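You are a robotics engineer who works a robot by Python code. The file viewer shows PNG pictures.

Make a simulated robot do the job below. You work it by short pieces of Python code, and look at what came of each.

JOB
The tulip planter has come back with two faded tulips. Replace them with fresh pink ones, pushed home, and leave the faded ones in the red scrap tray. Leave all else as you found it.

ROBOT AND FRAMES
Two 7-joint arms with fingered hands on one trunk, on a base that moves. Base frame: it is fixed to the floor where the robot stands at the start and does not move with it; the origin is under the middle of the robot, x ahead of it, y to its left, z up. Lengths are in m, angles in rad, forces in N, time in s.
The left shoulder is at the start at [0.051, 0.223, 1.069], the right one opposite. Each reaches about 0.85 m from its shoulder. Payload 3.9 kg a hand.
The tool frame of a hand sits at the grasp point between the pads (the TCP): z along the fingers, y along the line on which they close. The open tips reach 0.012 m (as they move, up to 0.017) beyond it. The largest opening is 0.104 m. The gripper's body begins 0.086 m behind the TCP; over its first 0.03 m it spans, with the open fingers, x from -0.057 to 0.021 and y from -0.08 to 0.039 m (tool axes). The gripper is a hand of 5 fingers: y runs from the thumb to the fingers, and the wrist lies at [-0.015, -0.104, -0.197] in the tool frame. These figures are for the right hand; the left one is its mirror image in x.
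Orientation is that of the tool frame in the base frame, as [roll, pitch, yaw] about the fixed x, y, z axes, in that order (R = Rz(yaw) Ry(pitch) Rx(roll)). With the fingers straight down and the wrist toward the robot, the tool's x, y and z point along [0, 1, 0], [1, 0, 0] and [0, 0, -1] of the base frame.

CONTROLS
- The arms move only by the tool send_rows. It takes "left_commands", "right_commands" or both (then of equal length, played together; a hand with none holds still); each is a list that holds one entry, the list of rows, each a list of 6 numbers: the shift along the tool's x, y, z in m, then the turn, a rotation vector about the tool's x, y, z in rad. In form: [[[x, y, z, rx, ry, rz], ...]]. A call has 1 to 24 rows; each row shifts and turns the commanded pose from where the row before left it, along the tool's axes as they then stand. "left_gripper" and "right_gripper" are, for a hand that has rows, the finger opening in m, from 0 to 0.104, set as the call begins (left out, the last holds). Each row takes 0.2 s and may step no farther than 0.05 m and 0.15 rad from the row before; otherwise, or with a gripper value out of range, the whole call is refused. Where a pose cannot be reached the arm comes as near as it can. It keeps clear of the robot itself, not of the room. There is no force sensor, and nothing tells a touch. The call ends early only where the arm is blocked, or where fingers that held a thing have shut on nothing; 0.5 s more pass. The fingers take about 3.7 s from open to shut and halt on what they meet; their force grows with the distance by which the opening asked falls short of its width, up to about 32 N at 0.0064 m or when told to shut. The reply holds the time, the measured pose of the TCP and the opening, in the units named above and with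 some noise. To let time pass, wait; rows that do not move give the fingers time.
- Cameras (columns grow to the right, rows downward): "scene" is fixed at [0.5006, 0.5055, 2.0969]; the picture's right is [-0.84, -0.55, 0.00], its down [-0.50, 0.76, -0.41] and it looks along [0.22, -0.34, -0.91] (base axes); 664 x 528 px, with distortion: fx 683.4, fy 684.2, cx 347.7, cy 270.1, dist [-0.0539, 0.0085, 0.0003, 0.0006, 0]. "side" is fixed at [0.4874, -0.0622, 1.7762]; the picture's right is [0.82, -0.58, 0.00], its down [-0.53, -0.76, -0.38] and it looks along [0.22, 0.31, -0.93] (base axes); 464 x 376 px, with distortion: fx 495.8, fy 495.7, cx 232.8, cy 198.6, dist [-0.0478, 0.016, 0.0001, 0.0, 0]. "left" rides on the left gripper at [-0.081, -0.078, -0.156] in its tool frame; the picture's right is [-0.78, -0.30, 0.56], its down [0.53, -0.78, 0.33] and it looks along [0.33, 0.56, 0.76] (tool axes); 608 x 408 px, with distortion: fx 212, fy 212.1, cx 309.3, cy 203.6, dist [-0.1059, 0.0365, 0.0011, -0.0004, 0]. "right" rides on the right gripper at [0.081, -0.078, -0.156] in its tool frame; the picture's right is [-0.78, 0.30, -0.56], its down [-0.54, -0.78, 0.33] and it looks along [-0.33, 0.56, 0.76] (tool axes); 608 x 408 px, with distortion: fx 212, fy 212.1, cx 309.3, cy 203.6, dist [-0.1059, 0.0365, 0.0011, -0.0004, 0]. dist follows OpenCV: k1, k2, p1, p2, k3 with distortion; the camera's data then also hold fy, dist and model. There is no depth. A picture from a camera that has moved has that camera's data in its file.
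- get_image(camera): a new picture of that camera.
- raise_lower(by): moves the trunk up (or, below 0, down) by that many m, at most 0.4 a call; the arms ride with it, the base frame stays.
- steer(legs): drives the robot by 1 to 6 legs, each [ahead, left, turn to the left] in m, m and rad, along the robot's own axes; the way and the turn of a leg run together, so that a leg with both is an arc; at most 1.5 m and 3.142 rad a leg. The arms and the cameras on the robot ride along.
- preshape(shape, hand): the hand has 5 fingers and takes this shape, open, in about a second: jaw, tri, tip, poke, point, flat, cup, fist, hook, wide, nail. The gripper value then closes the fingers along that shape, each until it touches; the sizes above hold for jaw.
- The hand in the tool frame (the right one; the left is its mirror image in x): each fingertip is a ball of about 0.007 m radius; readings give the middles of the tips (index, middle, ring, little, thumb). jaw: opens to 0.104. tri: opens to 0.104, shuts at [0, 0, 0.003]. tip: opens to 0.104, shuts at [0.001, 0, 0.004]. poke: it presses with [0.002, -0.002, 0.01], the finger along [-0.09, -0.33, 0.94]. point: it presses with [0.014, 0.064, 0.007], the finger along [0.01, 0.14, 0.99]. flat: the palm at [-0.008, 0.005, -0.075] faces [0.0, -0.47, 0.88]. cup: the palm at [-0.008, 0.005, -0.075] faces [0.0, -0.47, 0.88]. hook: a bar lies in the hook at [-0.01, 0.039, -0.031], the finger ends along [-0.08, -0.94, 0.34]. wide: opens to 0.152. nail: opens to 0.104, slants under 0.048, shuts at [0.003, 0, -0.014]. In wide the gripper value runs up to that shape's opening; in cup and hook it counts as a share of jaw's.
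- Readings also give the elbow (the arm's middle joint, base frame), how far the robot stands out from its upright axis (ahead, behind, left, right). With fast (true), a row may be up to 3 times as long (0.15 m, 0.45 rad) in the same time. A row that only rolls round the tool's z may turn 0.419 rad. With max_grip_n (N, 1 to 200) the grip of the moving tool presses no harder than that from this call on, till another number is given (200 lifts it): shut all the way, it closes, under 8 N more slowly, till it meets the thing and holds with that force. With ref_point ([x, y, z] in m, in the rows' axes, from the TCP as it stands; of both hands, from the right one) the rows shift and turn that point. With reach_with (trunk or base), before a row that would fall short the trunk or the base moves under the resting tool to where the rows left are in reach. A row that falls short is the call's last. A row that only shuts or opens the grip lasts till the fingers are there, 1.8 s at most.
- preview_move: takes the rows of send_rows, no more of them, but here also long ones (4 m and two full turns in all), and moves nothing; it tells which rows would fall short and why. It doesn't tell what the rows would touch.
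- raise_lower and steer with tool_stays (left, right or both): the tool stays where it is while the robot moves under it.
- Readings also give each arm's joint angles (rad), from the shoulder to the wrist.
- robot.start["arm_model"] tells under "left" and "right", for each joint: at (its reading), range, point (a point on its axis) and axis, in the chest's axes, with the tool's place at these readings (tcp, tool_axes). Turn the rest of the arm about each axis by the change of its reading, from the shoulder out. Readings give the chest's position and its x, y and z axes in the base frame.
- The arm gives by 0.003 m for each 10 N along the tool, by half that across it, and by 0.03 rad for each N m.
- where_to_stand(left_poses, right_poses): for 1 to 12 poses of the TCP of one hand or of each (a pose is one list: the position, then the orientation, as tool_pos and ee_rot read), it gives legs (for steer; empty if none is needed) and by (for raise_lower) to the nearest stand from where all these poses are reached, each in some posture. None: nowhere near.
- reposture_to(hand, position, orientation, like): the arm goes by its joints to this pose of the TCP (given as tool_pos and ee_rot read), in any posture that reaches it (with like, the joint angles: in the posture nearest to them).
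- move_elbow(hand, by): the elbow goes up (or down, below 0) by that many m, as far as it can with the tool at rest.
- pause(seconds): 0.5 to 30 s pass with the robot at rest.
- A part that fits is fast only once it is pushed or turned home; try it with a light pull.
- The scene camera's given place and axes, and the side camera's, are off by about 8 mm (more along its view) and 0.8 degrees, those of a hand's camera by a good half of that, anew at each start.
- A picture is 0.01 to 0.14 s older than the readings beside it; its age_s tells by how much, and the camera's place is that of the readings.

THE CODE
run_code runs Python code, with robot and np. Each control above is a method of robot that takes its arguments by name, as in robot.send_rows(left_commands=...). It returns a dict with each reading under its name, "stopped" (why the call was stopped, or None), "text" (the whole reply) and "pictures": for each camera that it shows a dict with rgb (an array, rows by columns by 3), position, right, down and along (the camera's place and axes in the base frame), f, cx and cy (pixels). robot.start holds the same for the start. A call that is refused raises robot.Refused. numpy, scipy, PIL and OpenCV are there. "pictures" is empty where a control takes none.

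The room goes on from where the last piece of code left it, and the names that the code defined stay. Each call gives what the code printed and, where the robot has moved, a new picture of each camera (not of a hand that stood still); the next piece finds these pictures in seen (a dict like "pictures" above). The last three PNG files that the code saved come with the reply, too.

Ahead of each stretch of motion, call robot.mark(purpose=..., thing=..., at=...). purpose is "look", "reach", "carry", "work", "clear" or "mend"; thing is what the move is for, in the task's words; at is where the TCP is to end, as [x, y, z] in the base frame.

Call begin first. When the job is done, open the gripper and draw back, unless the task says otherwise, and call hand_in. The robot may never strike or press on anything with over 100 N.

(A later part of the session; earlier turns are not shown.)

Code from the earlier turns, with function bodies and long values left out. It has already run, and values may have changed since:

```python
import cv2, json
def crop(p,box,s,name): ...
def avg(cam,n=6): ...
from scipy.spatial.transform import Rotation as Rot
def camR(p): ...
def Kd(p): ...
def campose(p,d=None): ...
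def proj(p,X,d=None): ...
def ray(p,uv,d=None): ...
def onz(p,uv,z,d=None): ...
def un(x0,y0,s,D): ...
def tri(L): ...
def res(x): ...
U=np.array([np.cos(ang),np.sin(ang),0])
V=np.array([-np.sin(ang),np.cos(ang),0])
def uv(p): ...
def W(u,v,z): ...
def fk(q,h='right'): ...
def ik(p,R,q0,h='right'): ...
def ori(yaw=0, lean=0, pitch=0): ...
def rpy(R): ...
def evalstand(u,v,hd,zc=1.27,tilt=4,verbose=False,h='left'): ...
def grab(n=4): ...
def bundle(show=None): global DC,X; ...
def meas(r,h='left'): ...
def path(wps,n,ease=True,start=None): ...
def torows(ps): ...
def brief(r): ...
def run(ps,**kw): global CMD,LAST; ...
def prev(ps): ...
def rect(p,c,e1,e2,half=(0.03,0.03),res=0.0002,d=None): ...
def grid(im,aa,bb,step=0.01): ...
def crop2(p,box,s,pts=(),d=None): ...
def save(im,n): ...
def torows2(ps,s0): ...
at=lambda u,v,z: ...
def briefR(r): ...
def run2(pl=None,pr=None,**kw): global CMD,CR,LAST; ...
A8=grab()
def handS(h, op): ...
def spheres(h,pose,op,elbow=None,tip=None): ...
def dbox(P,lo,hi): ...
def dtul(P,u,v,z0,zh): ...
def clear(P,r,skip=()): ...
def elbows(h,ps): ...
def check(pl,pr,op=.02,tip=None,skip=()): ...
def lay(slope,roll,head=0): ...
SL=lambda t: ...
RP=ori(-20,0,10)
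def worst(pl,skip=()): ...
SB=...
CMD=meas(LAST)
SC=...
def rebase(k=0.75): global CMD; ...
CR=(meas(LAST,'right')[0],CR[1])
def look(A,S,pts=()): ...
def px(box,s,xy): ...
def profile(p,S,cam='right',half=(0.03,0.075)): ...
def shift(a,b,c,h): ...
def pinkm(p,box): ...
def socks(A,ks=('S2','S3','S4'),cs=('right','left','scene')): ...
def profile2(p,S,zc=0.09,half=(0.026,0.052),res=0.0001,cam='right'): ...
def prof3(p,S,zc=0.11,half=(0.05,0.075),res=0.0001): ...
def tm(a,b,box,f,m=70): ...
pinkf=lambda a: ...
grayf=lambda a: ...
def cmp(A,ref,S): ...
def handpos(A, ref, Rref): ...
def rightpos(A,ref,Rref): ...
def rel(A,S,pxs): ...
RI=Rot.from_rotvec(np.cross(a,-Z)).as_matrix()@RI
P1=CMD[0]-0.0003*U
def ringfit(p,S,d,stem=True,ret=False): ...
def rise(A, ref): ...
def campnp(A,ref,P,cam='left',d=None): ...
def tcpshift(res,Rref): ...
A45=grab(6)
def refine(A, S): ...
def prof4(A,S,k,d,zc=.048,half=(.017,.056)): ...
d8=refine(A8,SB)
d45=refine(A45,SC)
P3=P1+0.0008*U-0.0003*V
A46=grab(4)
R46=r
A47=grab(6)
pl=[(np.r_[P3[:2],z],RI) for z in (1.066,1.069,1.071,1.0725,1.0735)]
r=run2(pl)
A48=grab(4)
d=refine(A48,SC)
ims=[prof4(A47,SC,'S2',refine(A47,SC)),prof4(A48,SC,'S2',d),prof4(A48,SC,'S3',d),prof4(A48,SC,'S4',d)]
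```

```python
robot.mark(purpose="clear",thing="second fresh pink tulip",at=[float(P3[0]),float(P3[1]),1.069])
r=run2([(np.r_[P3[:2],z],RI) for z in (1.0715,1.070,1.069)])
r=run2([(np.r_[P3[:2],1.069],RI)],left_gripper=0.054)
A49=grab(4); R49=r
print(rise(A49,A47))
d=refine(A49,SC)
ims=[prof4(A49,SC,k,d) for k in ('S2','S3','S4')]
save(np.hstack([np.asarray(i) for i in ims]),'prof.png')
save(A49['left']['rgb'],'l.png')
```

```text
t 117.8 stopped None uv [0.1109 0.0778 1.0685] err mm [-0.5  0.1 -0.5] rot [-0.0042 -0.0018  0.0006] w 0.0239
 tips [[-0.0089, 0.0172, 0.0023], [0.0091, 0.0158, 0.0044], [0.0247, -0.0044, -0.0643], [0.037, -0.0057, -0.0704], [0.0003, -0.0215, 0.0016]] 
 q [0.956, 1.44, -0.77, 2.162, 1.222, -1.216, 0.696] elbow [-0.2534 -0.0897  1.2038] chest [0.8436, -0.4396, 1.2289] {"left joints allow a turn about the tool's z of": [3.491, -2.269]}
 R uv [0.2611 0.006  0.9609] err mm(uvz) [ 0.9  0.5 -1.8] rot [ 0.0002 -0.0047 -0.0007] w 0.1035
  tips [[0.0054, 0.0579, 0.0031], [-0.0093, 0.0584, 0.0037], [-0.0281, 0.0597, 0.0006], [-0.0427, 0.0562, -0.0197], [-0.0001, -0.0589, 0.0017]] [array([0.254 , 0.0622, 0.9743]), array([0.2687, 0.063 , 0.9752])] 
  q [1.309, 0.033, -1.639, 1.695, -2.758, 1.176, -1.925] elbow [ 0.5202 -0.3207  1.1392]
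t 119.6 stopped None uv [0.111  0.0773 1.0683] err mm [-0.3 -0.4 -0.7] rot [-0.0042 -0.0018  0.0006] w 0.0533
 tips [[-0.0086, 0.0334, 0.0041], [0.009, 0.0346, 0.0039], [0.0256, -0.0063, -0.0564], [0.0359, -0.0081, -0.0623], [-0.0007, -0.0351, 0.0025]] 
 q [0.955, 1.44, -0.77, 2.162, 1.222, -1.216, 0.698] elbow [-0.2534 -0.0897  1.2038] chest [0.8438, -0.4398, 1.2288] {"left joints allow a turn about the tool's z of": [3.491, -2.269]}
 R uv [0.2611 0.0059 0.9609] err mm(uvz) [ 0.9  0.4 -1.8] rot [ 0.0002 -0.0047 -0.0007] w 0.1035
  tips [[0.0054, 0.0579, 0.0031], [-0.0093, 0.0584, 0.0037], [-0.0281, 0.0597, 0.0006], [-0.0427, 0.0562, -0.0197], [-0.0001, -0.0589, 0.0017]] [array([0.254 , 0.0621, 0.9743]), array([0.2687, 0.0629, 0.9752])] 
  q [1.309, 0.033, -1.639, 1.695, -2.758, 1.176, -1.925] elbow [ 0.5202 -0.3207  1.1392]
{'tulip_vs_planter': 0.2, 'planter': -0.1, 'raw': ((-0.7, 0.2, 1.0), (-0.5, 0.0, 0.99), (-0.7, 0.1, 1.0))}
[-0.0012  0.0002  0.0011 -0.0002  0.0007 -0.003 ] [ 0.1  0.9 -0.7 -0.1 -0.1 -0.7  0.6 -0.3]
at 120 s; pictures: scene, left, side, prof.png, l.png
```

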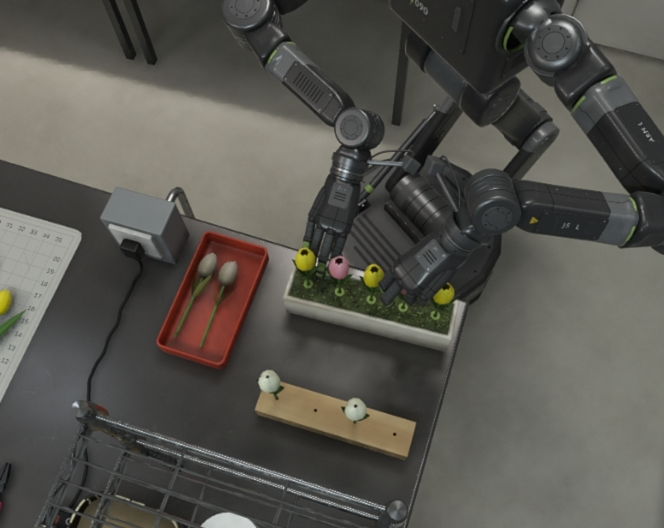

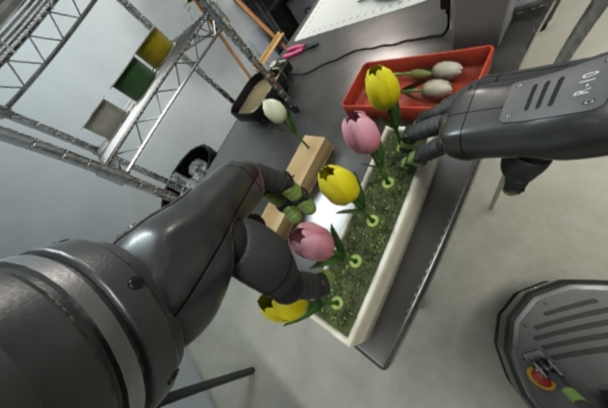

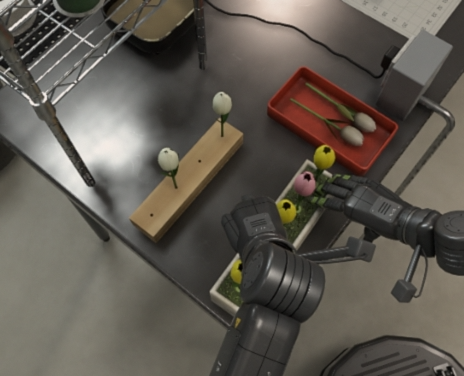

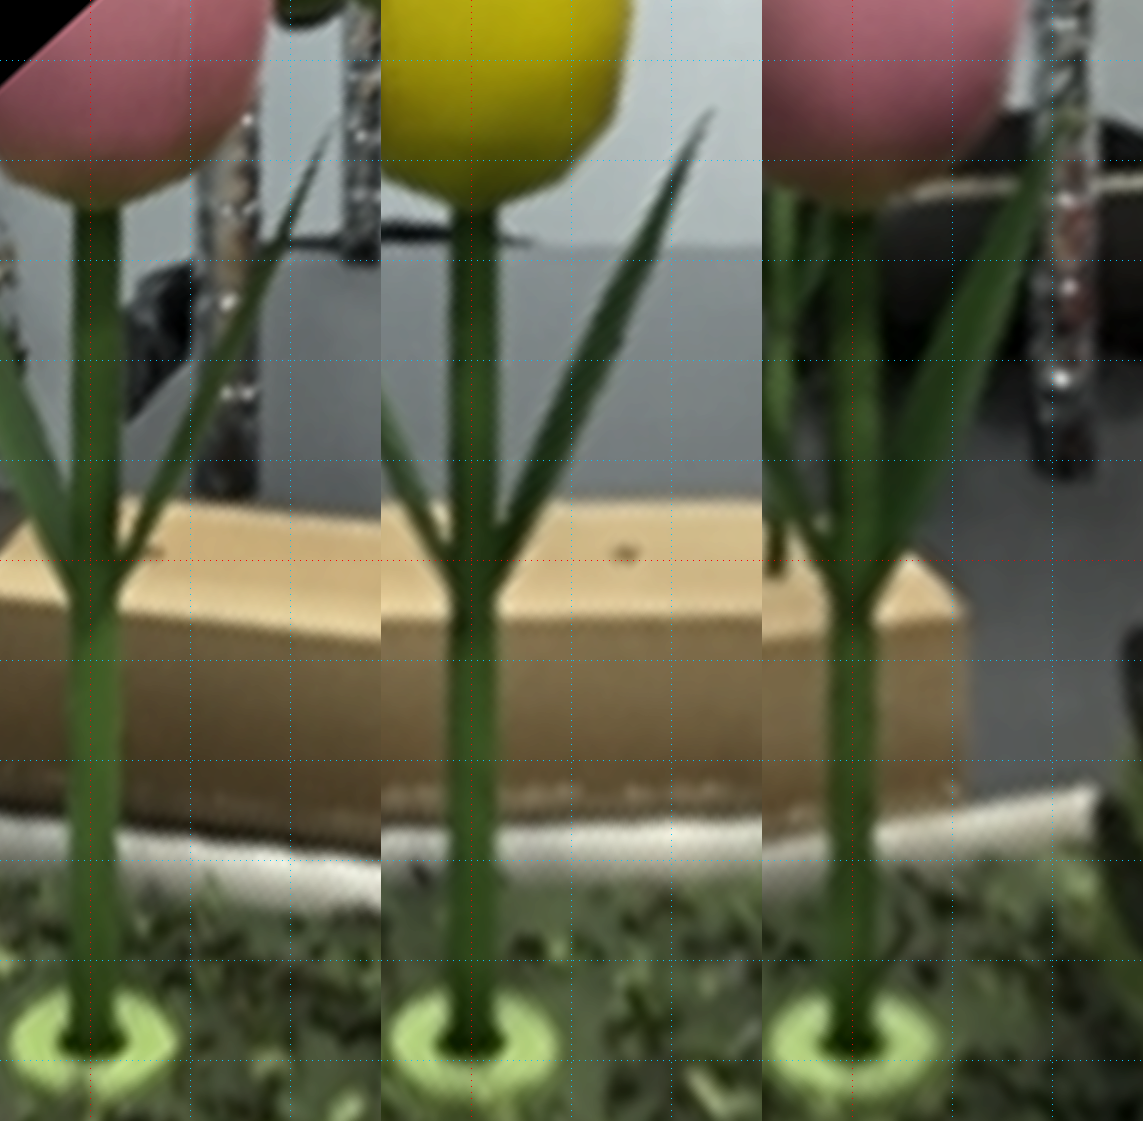

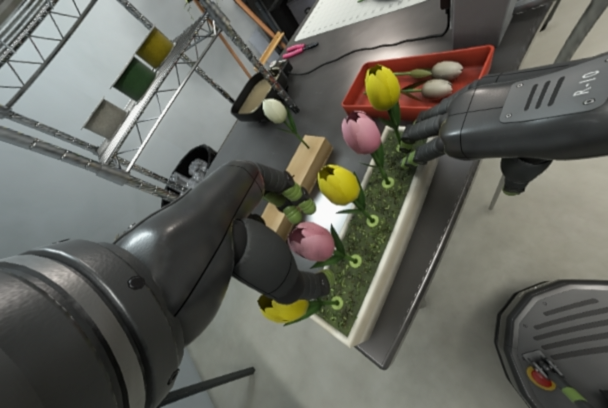

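```python
pl=path([(np.r_[P3[:2],1.10],RI),(np.r_[P3[:2],1.135],RI),(W(.085,.03,1.185),RI),(W(.04,-.03,1.20),RI)],20)
pr=path([at(.264,.05,.99),at(.30,-.005,1.02),(W(.4,-.12,1.05),RP)],20,start=CR)
check(pl,pr,op=.035,skip=('S2',))
pv=robot.preview_move(left_commands=[torows2(pl,CMD)],right_commands=[torows2(pr,CR)])
print(pv['text'])
```

```text
0 L [(8, 'H3', 2), (9, 'H2', 12), (16, 'H1', 13)] R [(8, 'H5', 10), (8, 'planter', 0)] LR 111 [0, 4]
1 L [(9, 'H2', 12), (10, 'H3', 2), (16, 'H1', 12)] R [(14, 'H5', 10), (15, 'planter', 0)] LR 116 [0, 4]
2 L [(10, 'H2', 12), (12, 'H3', 0), (17, 'H1', 12)] R [(22, 'planter', 0), (25, 'H5', 10)] LR 125 [0, 4]
3 L [(16, 'H2', 12), (17, 'H3', 0), (22, 'H1', 12)] R [(31, 'H5', 5), (32, 'planter', 0)] LR 138 [0, 4]
4 L [(24, 'H2', 12), (26, 'H3', 0), (29, 'H1', 12)] R [(40, 'H5', 5), (42, 'planter', 0)] LR 153 [0, 4]
5 L [(33, 'H2', 12), (35, 'H3', 0), (38, 'H1', 12)] R [(51, 'H5', 5), (53, 'planter', 0)] LR 168 [0, 4]
6 L [(42, 'H2', 12), (43, 'H3', 0), (46, 'H1', 12)] R [(61, 'H5', 5), (63, 'planter', 0)] LR 181 [0, 4]
7 L [(49, 'H2', 1), (52, 'H3', 0), (55, 'H1', 12)] R [(69, 'H5', 3), (71, 'planter', 0)] LR 193 [0, 4]
8 L [(56, 'H2', 1), (62, 'H3', 0), (65, 'H1', 12)] R [(76, 'H5', 2), (78, 'planter', 0)] LR 205 [0, 4]
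9 L [(62, 'H2', 1), (72, 'H3', 0), (76, 'H1', 12)] R [(83, 'H5', 2), (85, 'planter', 0)] LR 208 [23, 23]
10 L [(69, 'H2', 1), (82, 'H3', 0), (83, 'H1', 1)] R [(91, 'H5', 2), (92, 'planter', 0)] LR 209 [23, 23]
11 L [(76, 'H2', 1), (86, 'H1', 1), (91, 'H3', 0)] R [(99, 'H5', 2), (99, 'planter', 0)] LR 210 [23, 23]
12 L [(81, 'H2', 1), (88, 'H1', 1), (99, 'H3', 0)] R [(108, 'planter', 0), (109, 'H5', 2)] LR 212 [23, 23]
13 L [(88, 'H2', 1), (91, 'H1', 1), (108, 'H3', 0)] R [(116, 'planter', 0), (118, 'H5', 2)] LR 214 [23, 23]
14 L [(94, 'H1', 1), (95, 'H2', 1), (117, 'H3', 0)] R [(125, 'planter', 0), (128, 'H5', 2)] LR 218 [23, 23]
15 L [(98, 'H1', 1), (103, 'H2', 1), (126, 'H3', 0)] R [(134, 'planter', 0), (136, 'w1', 0)] LR 223 [23, 23]
16 L [(103, 'H1', 1), (111, 'H2', 1), (136, 'H3', 0)] R [(141, 'w1', 0), (141, 'w3', 0)] LR 229 [23, 23]
17 L [(107, 'H1', 1), (117, 'H2', 1), (144, 'H3', 0)] R [(142, 'box', 10), (144, 'w1', 0)] LR 235 [23, 23]
18 L [(110, 'H1', 1), (121, 'H2', 1), (149, 'H3', 0)] R [(139, 'box', 10), (145, 'w3', 0)] LR 239 [23, 23]
19 L [(111, 'H1', 1), (123, 'H2', 1), (151, 'H3', 2)] R [(138, 'box', 10), (146, 'w3', 0)] LR 241 [23, 23]
every row is in reach
left fingertips at the last pose, as now bent (base frame): [[0.642, -0.007, 1.196], [0.625, 0.0, 1.196], [0.594, -0.031, 1.254], [0.583, -0.029, 1.261], [0.609, -0.067, 1.196]]
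right fingertips at the last pose, as now bent (base frame): [[0.989, 0.042, 1.055], [1.005, 0.041, 1.055], [1.023, 0.04, 1.059], [1.038, 0.034, 1.077], [0.989, -0.074, 1.035]]
at 120 s; pictures: scene, side
```

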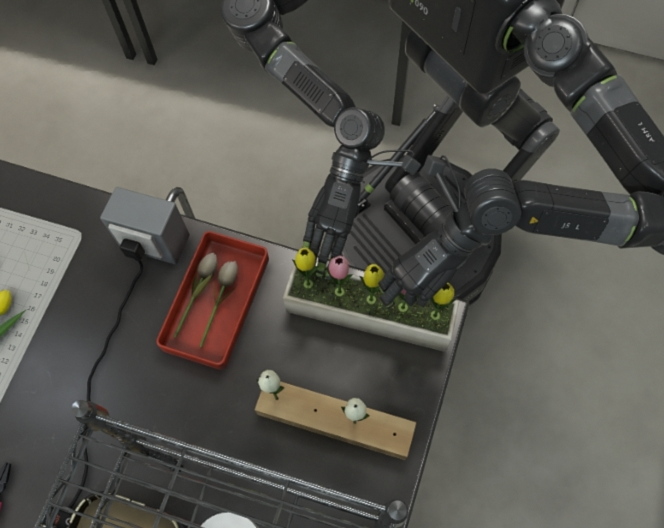

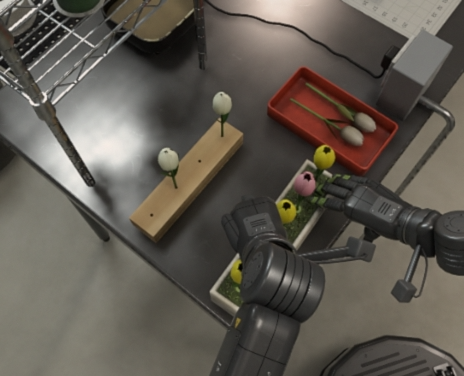

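```python
robot.mark(purpose="clear",thing="tulip planter",at=[float(x) for x in pl[-1][0]])
r=run2(pl,pr)
A50=grab(4)
from PIL import Image
def up(p,box,s):
    x0,y0,x1,y1=box
    return cv2.resize(np.clip(p['rgb'][y0:y1,x0:x1]*1.3,0,255).astype(np.uint8),None,fx=s,fy=s,interpolation=cv2.INTER_CUBIC)
st=robot.start['pictures']
save(np.vstack([up(st['scene'],(90,180,490,470),2.5),up(A50['scene'],(90,180,490,470),2.5)]),'cmp_scene.png')
save(np.vstack([up(st['side'],(110,20,464,340),2.5),up(A50['side'],(110,20,464,340),2.5)]),'cmp_side.png')
```

```text
t 124.8 stopped None uv [ 0.0397 -0.0283  1.1996] err mm [-0.8  1.5 -0.4] rot [-0.0042 -0.0018  0.0006] w 0.0533
 tips [[-0.0086, 0.0334, 0.0041], [0.009, 0.0346, 0.0039], [0.0246, -0.007, -0.056], [0.0366, -0.0088, -0.0623], [-0.0007, -0.0351, 0.0025]] 
 q [1.288, 1.721, -0.56, 2.356, 1.742, -1.492, 0.686] elbow [-0.3038 -0.1616  1.2547] chest [0.8439, -0.4406, 1.2264] {"left joints allow a turn about the tool's z of": [2.094, -0.524], "right joints allow a turn about the tool's z of": [5.061, -0.873]}
 R uv [ 0.4013 -0.1186  1.0474] err mm(uvz) [ 1.3  1.4 -2.6] rot [ 0.0109 -0.0036  0.0056] w 0.1035
  tips [[0.0054, 0.0579, 0.0031], [-0.0093, 0.0584, 0.0037], [-0.0281, 0.0597, 0.0006], [-0.0427, 0.0562, -0.0197], [-0.0006, -0.0603, 0.0024]] [array([ 0.4155, -0.0627,  1.055 ]), array([ 0.4296, -0.0671,  1.0546])] 
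  q [1.422, 0.476, -1.422, 2.182, -2.463, 1.552, -1.784] elbow [ 0.6218 -0.4159  1.1806]
at 125 s; pictures: scene, right, left, side, cmp_scene.png, cmp_side.png
```

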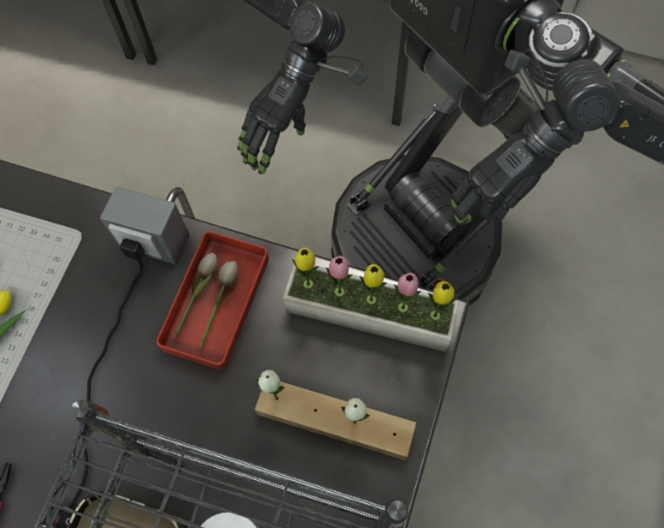

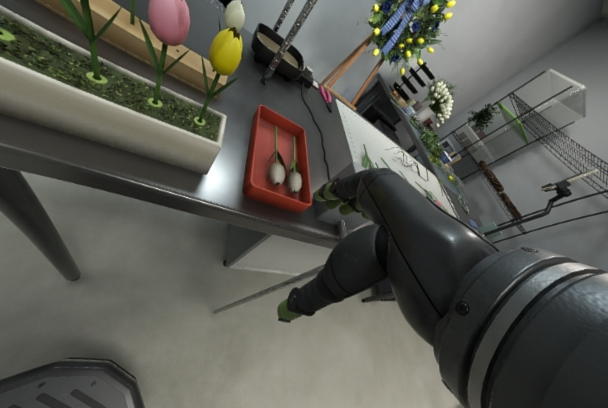

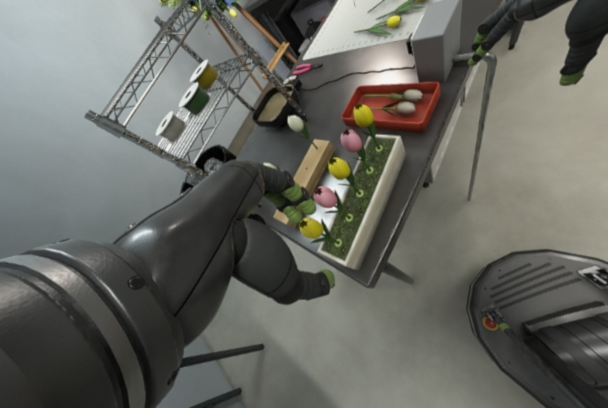

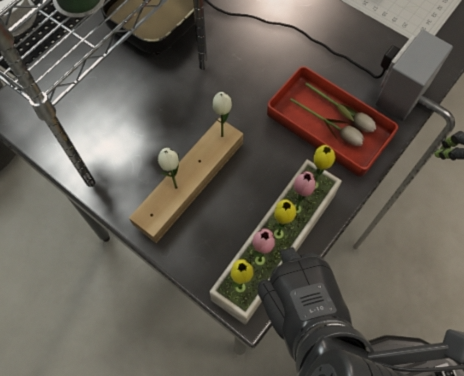

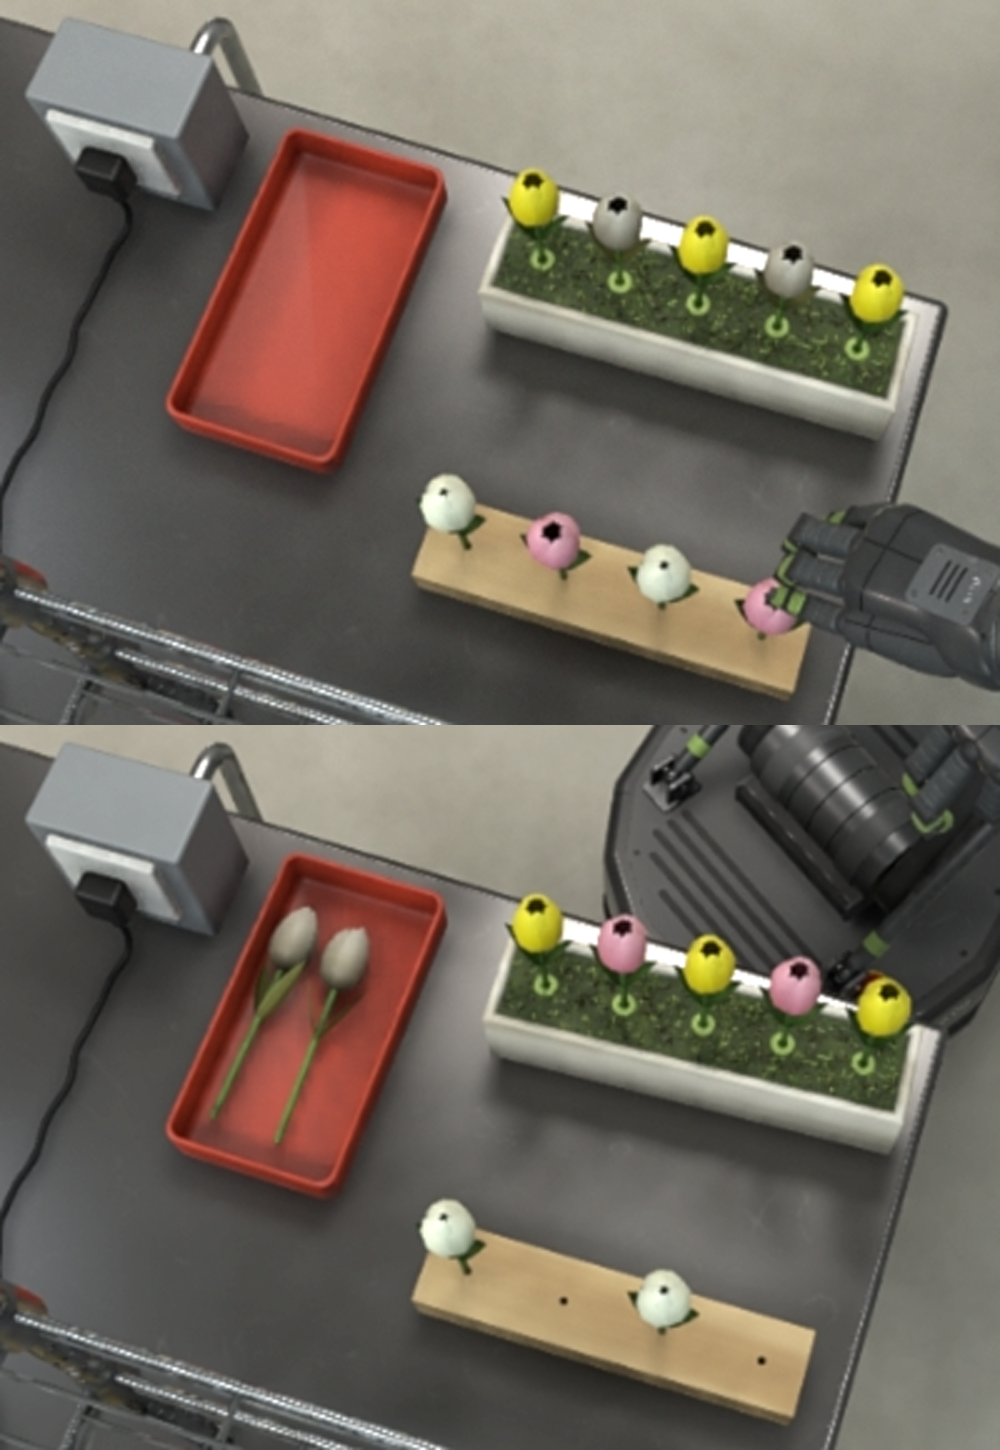

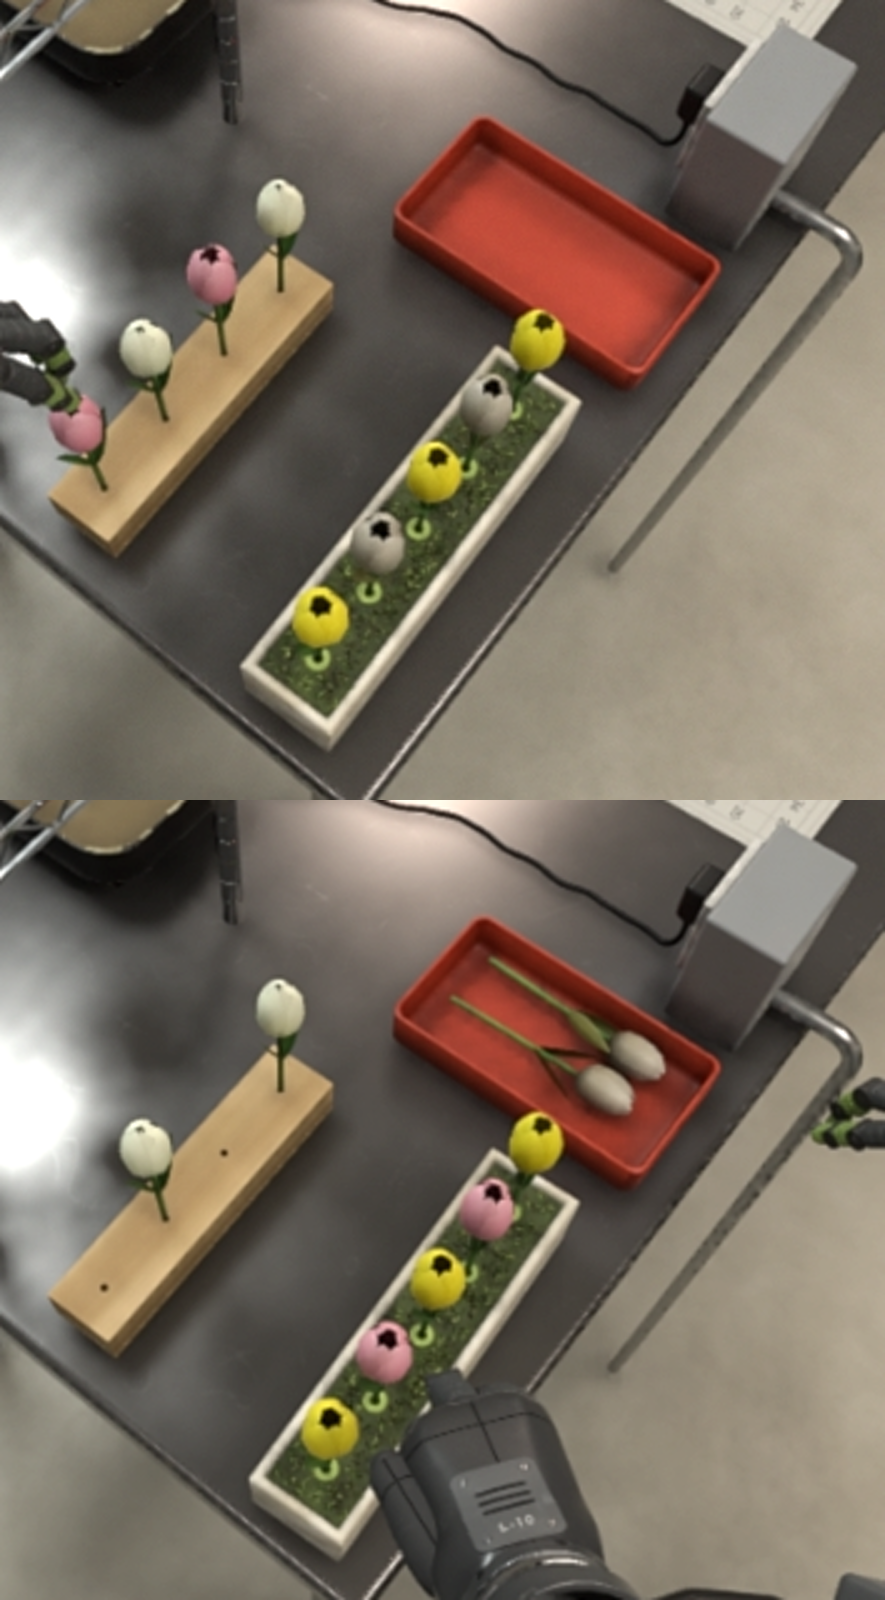

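Request:
hand_in()

```text
Handed in.
```

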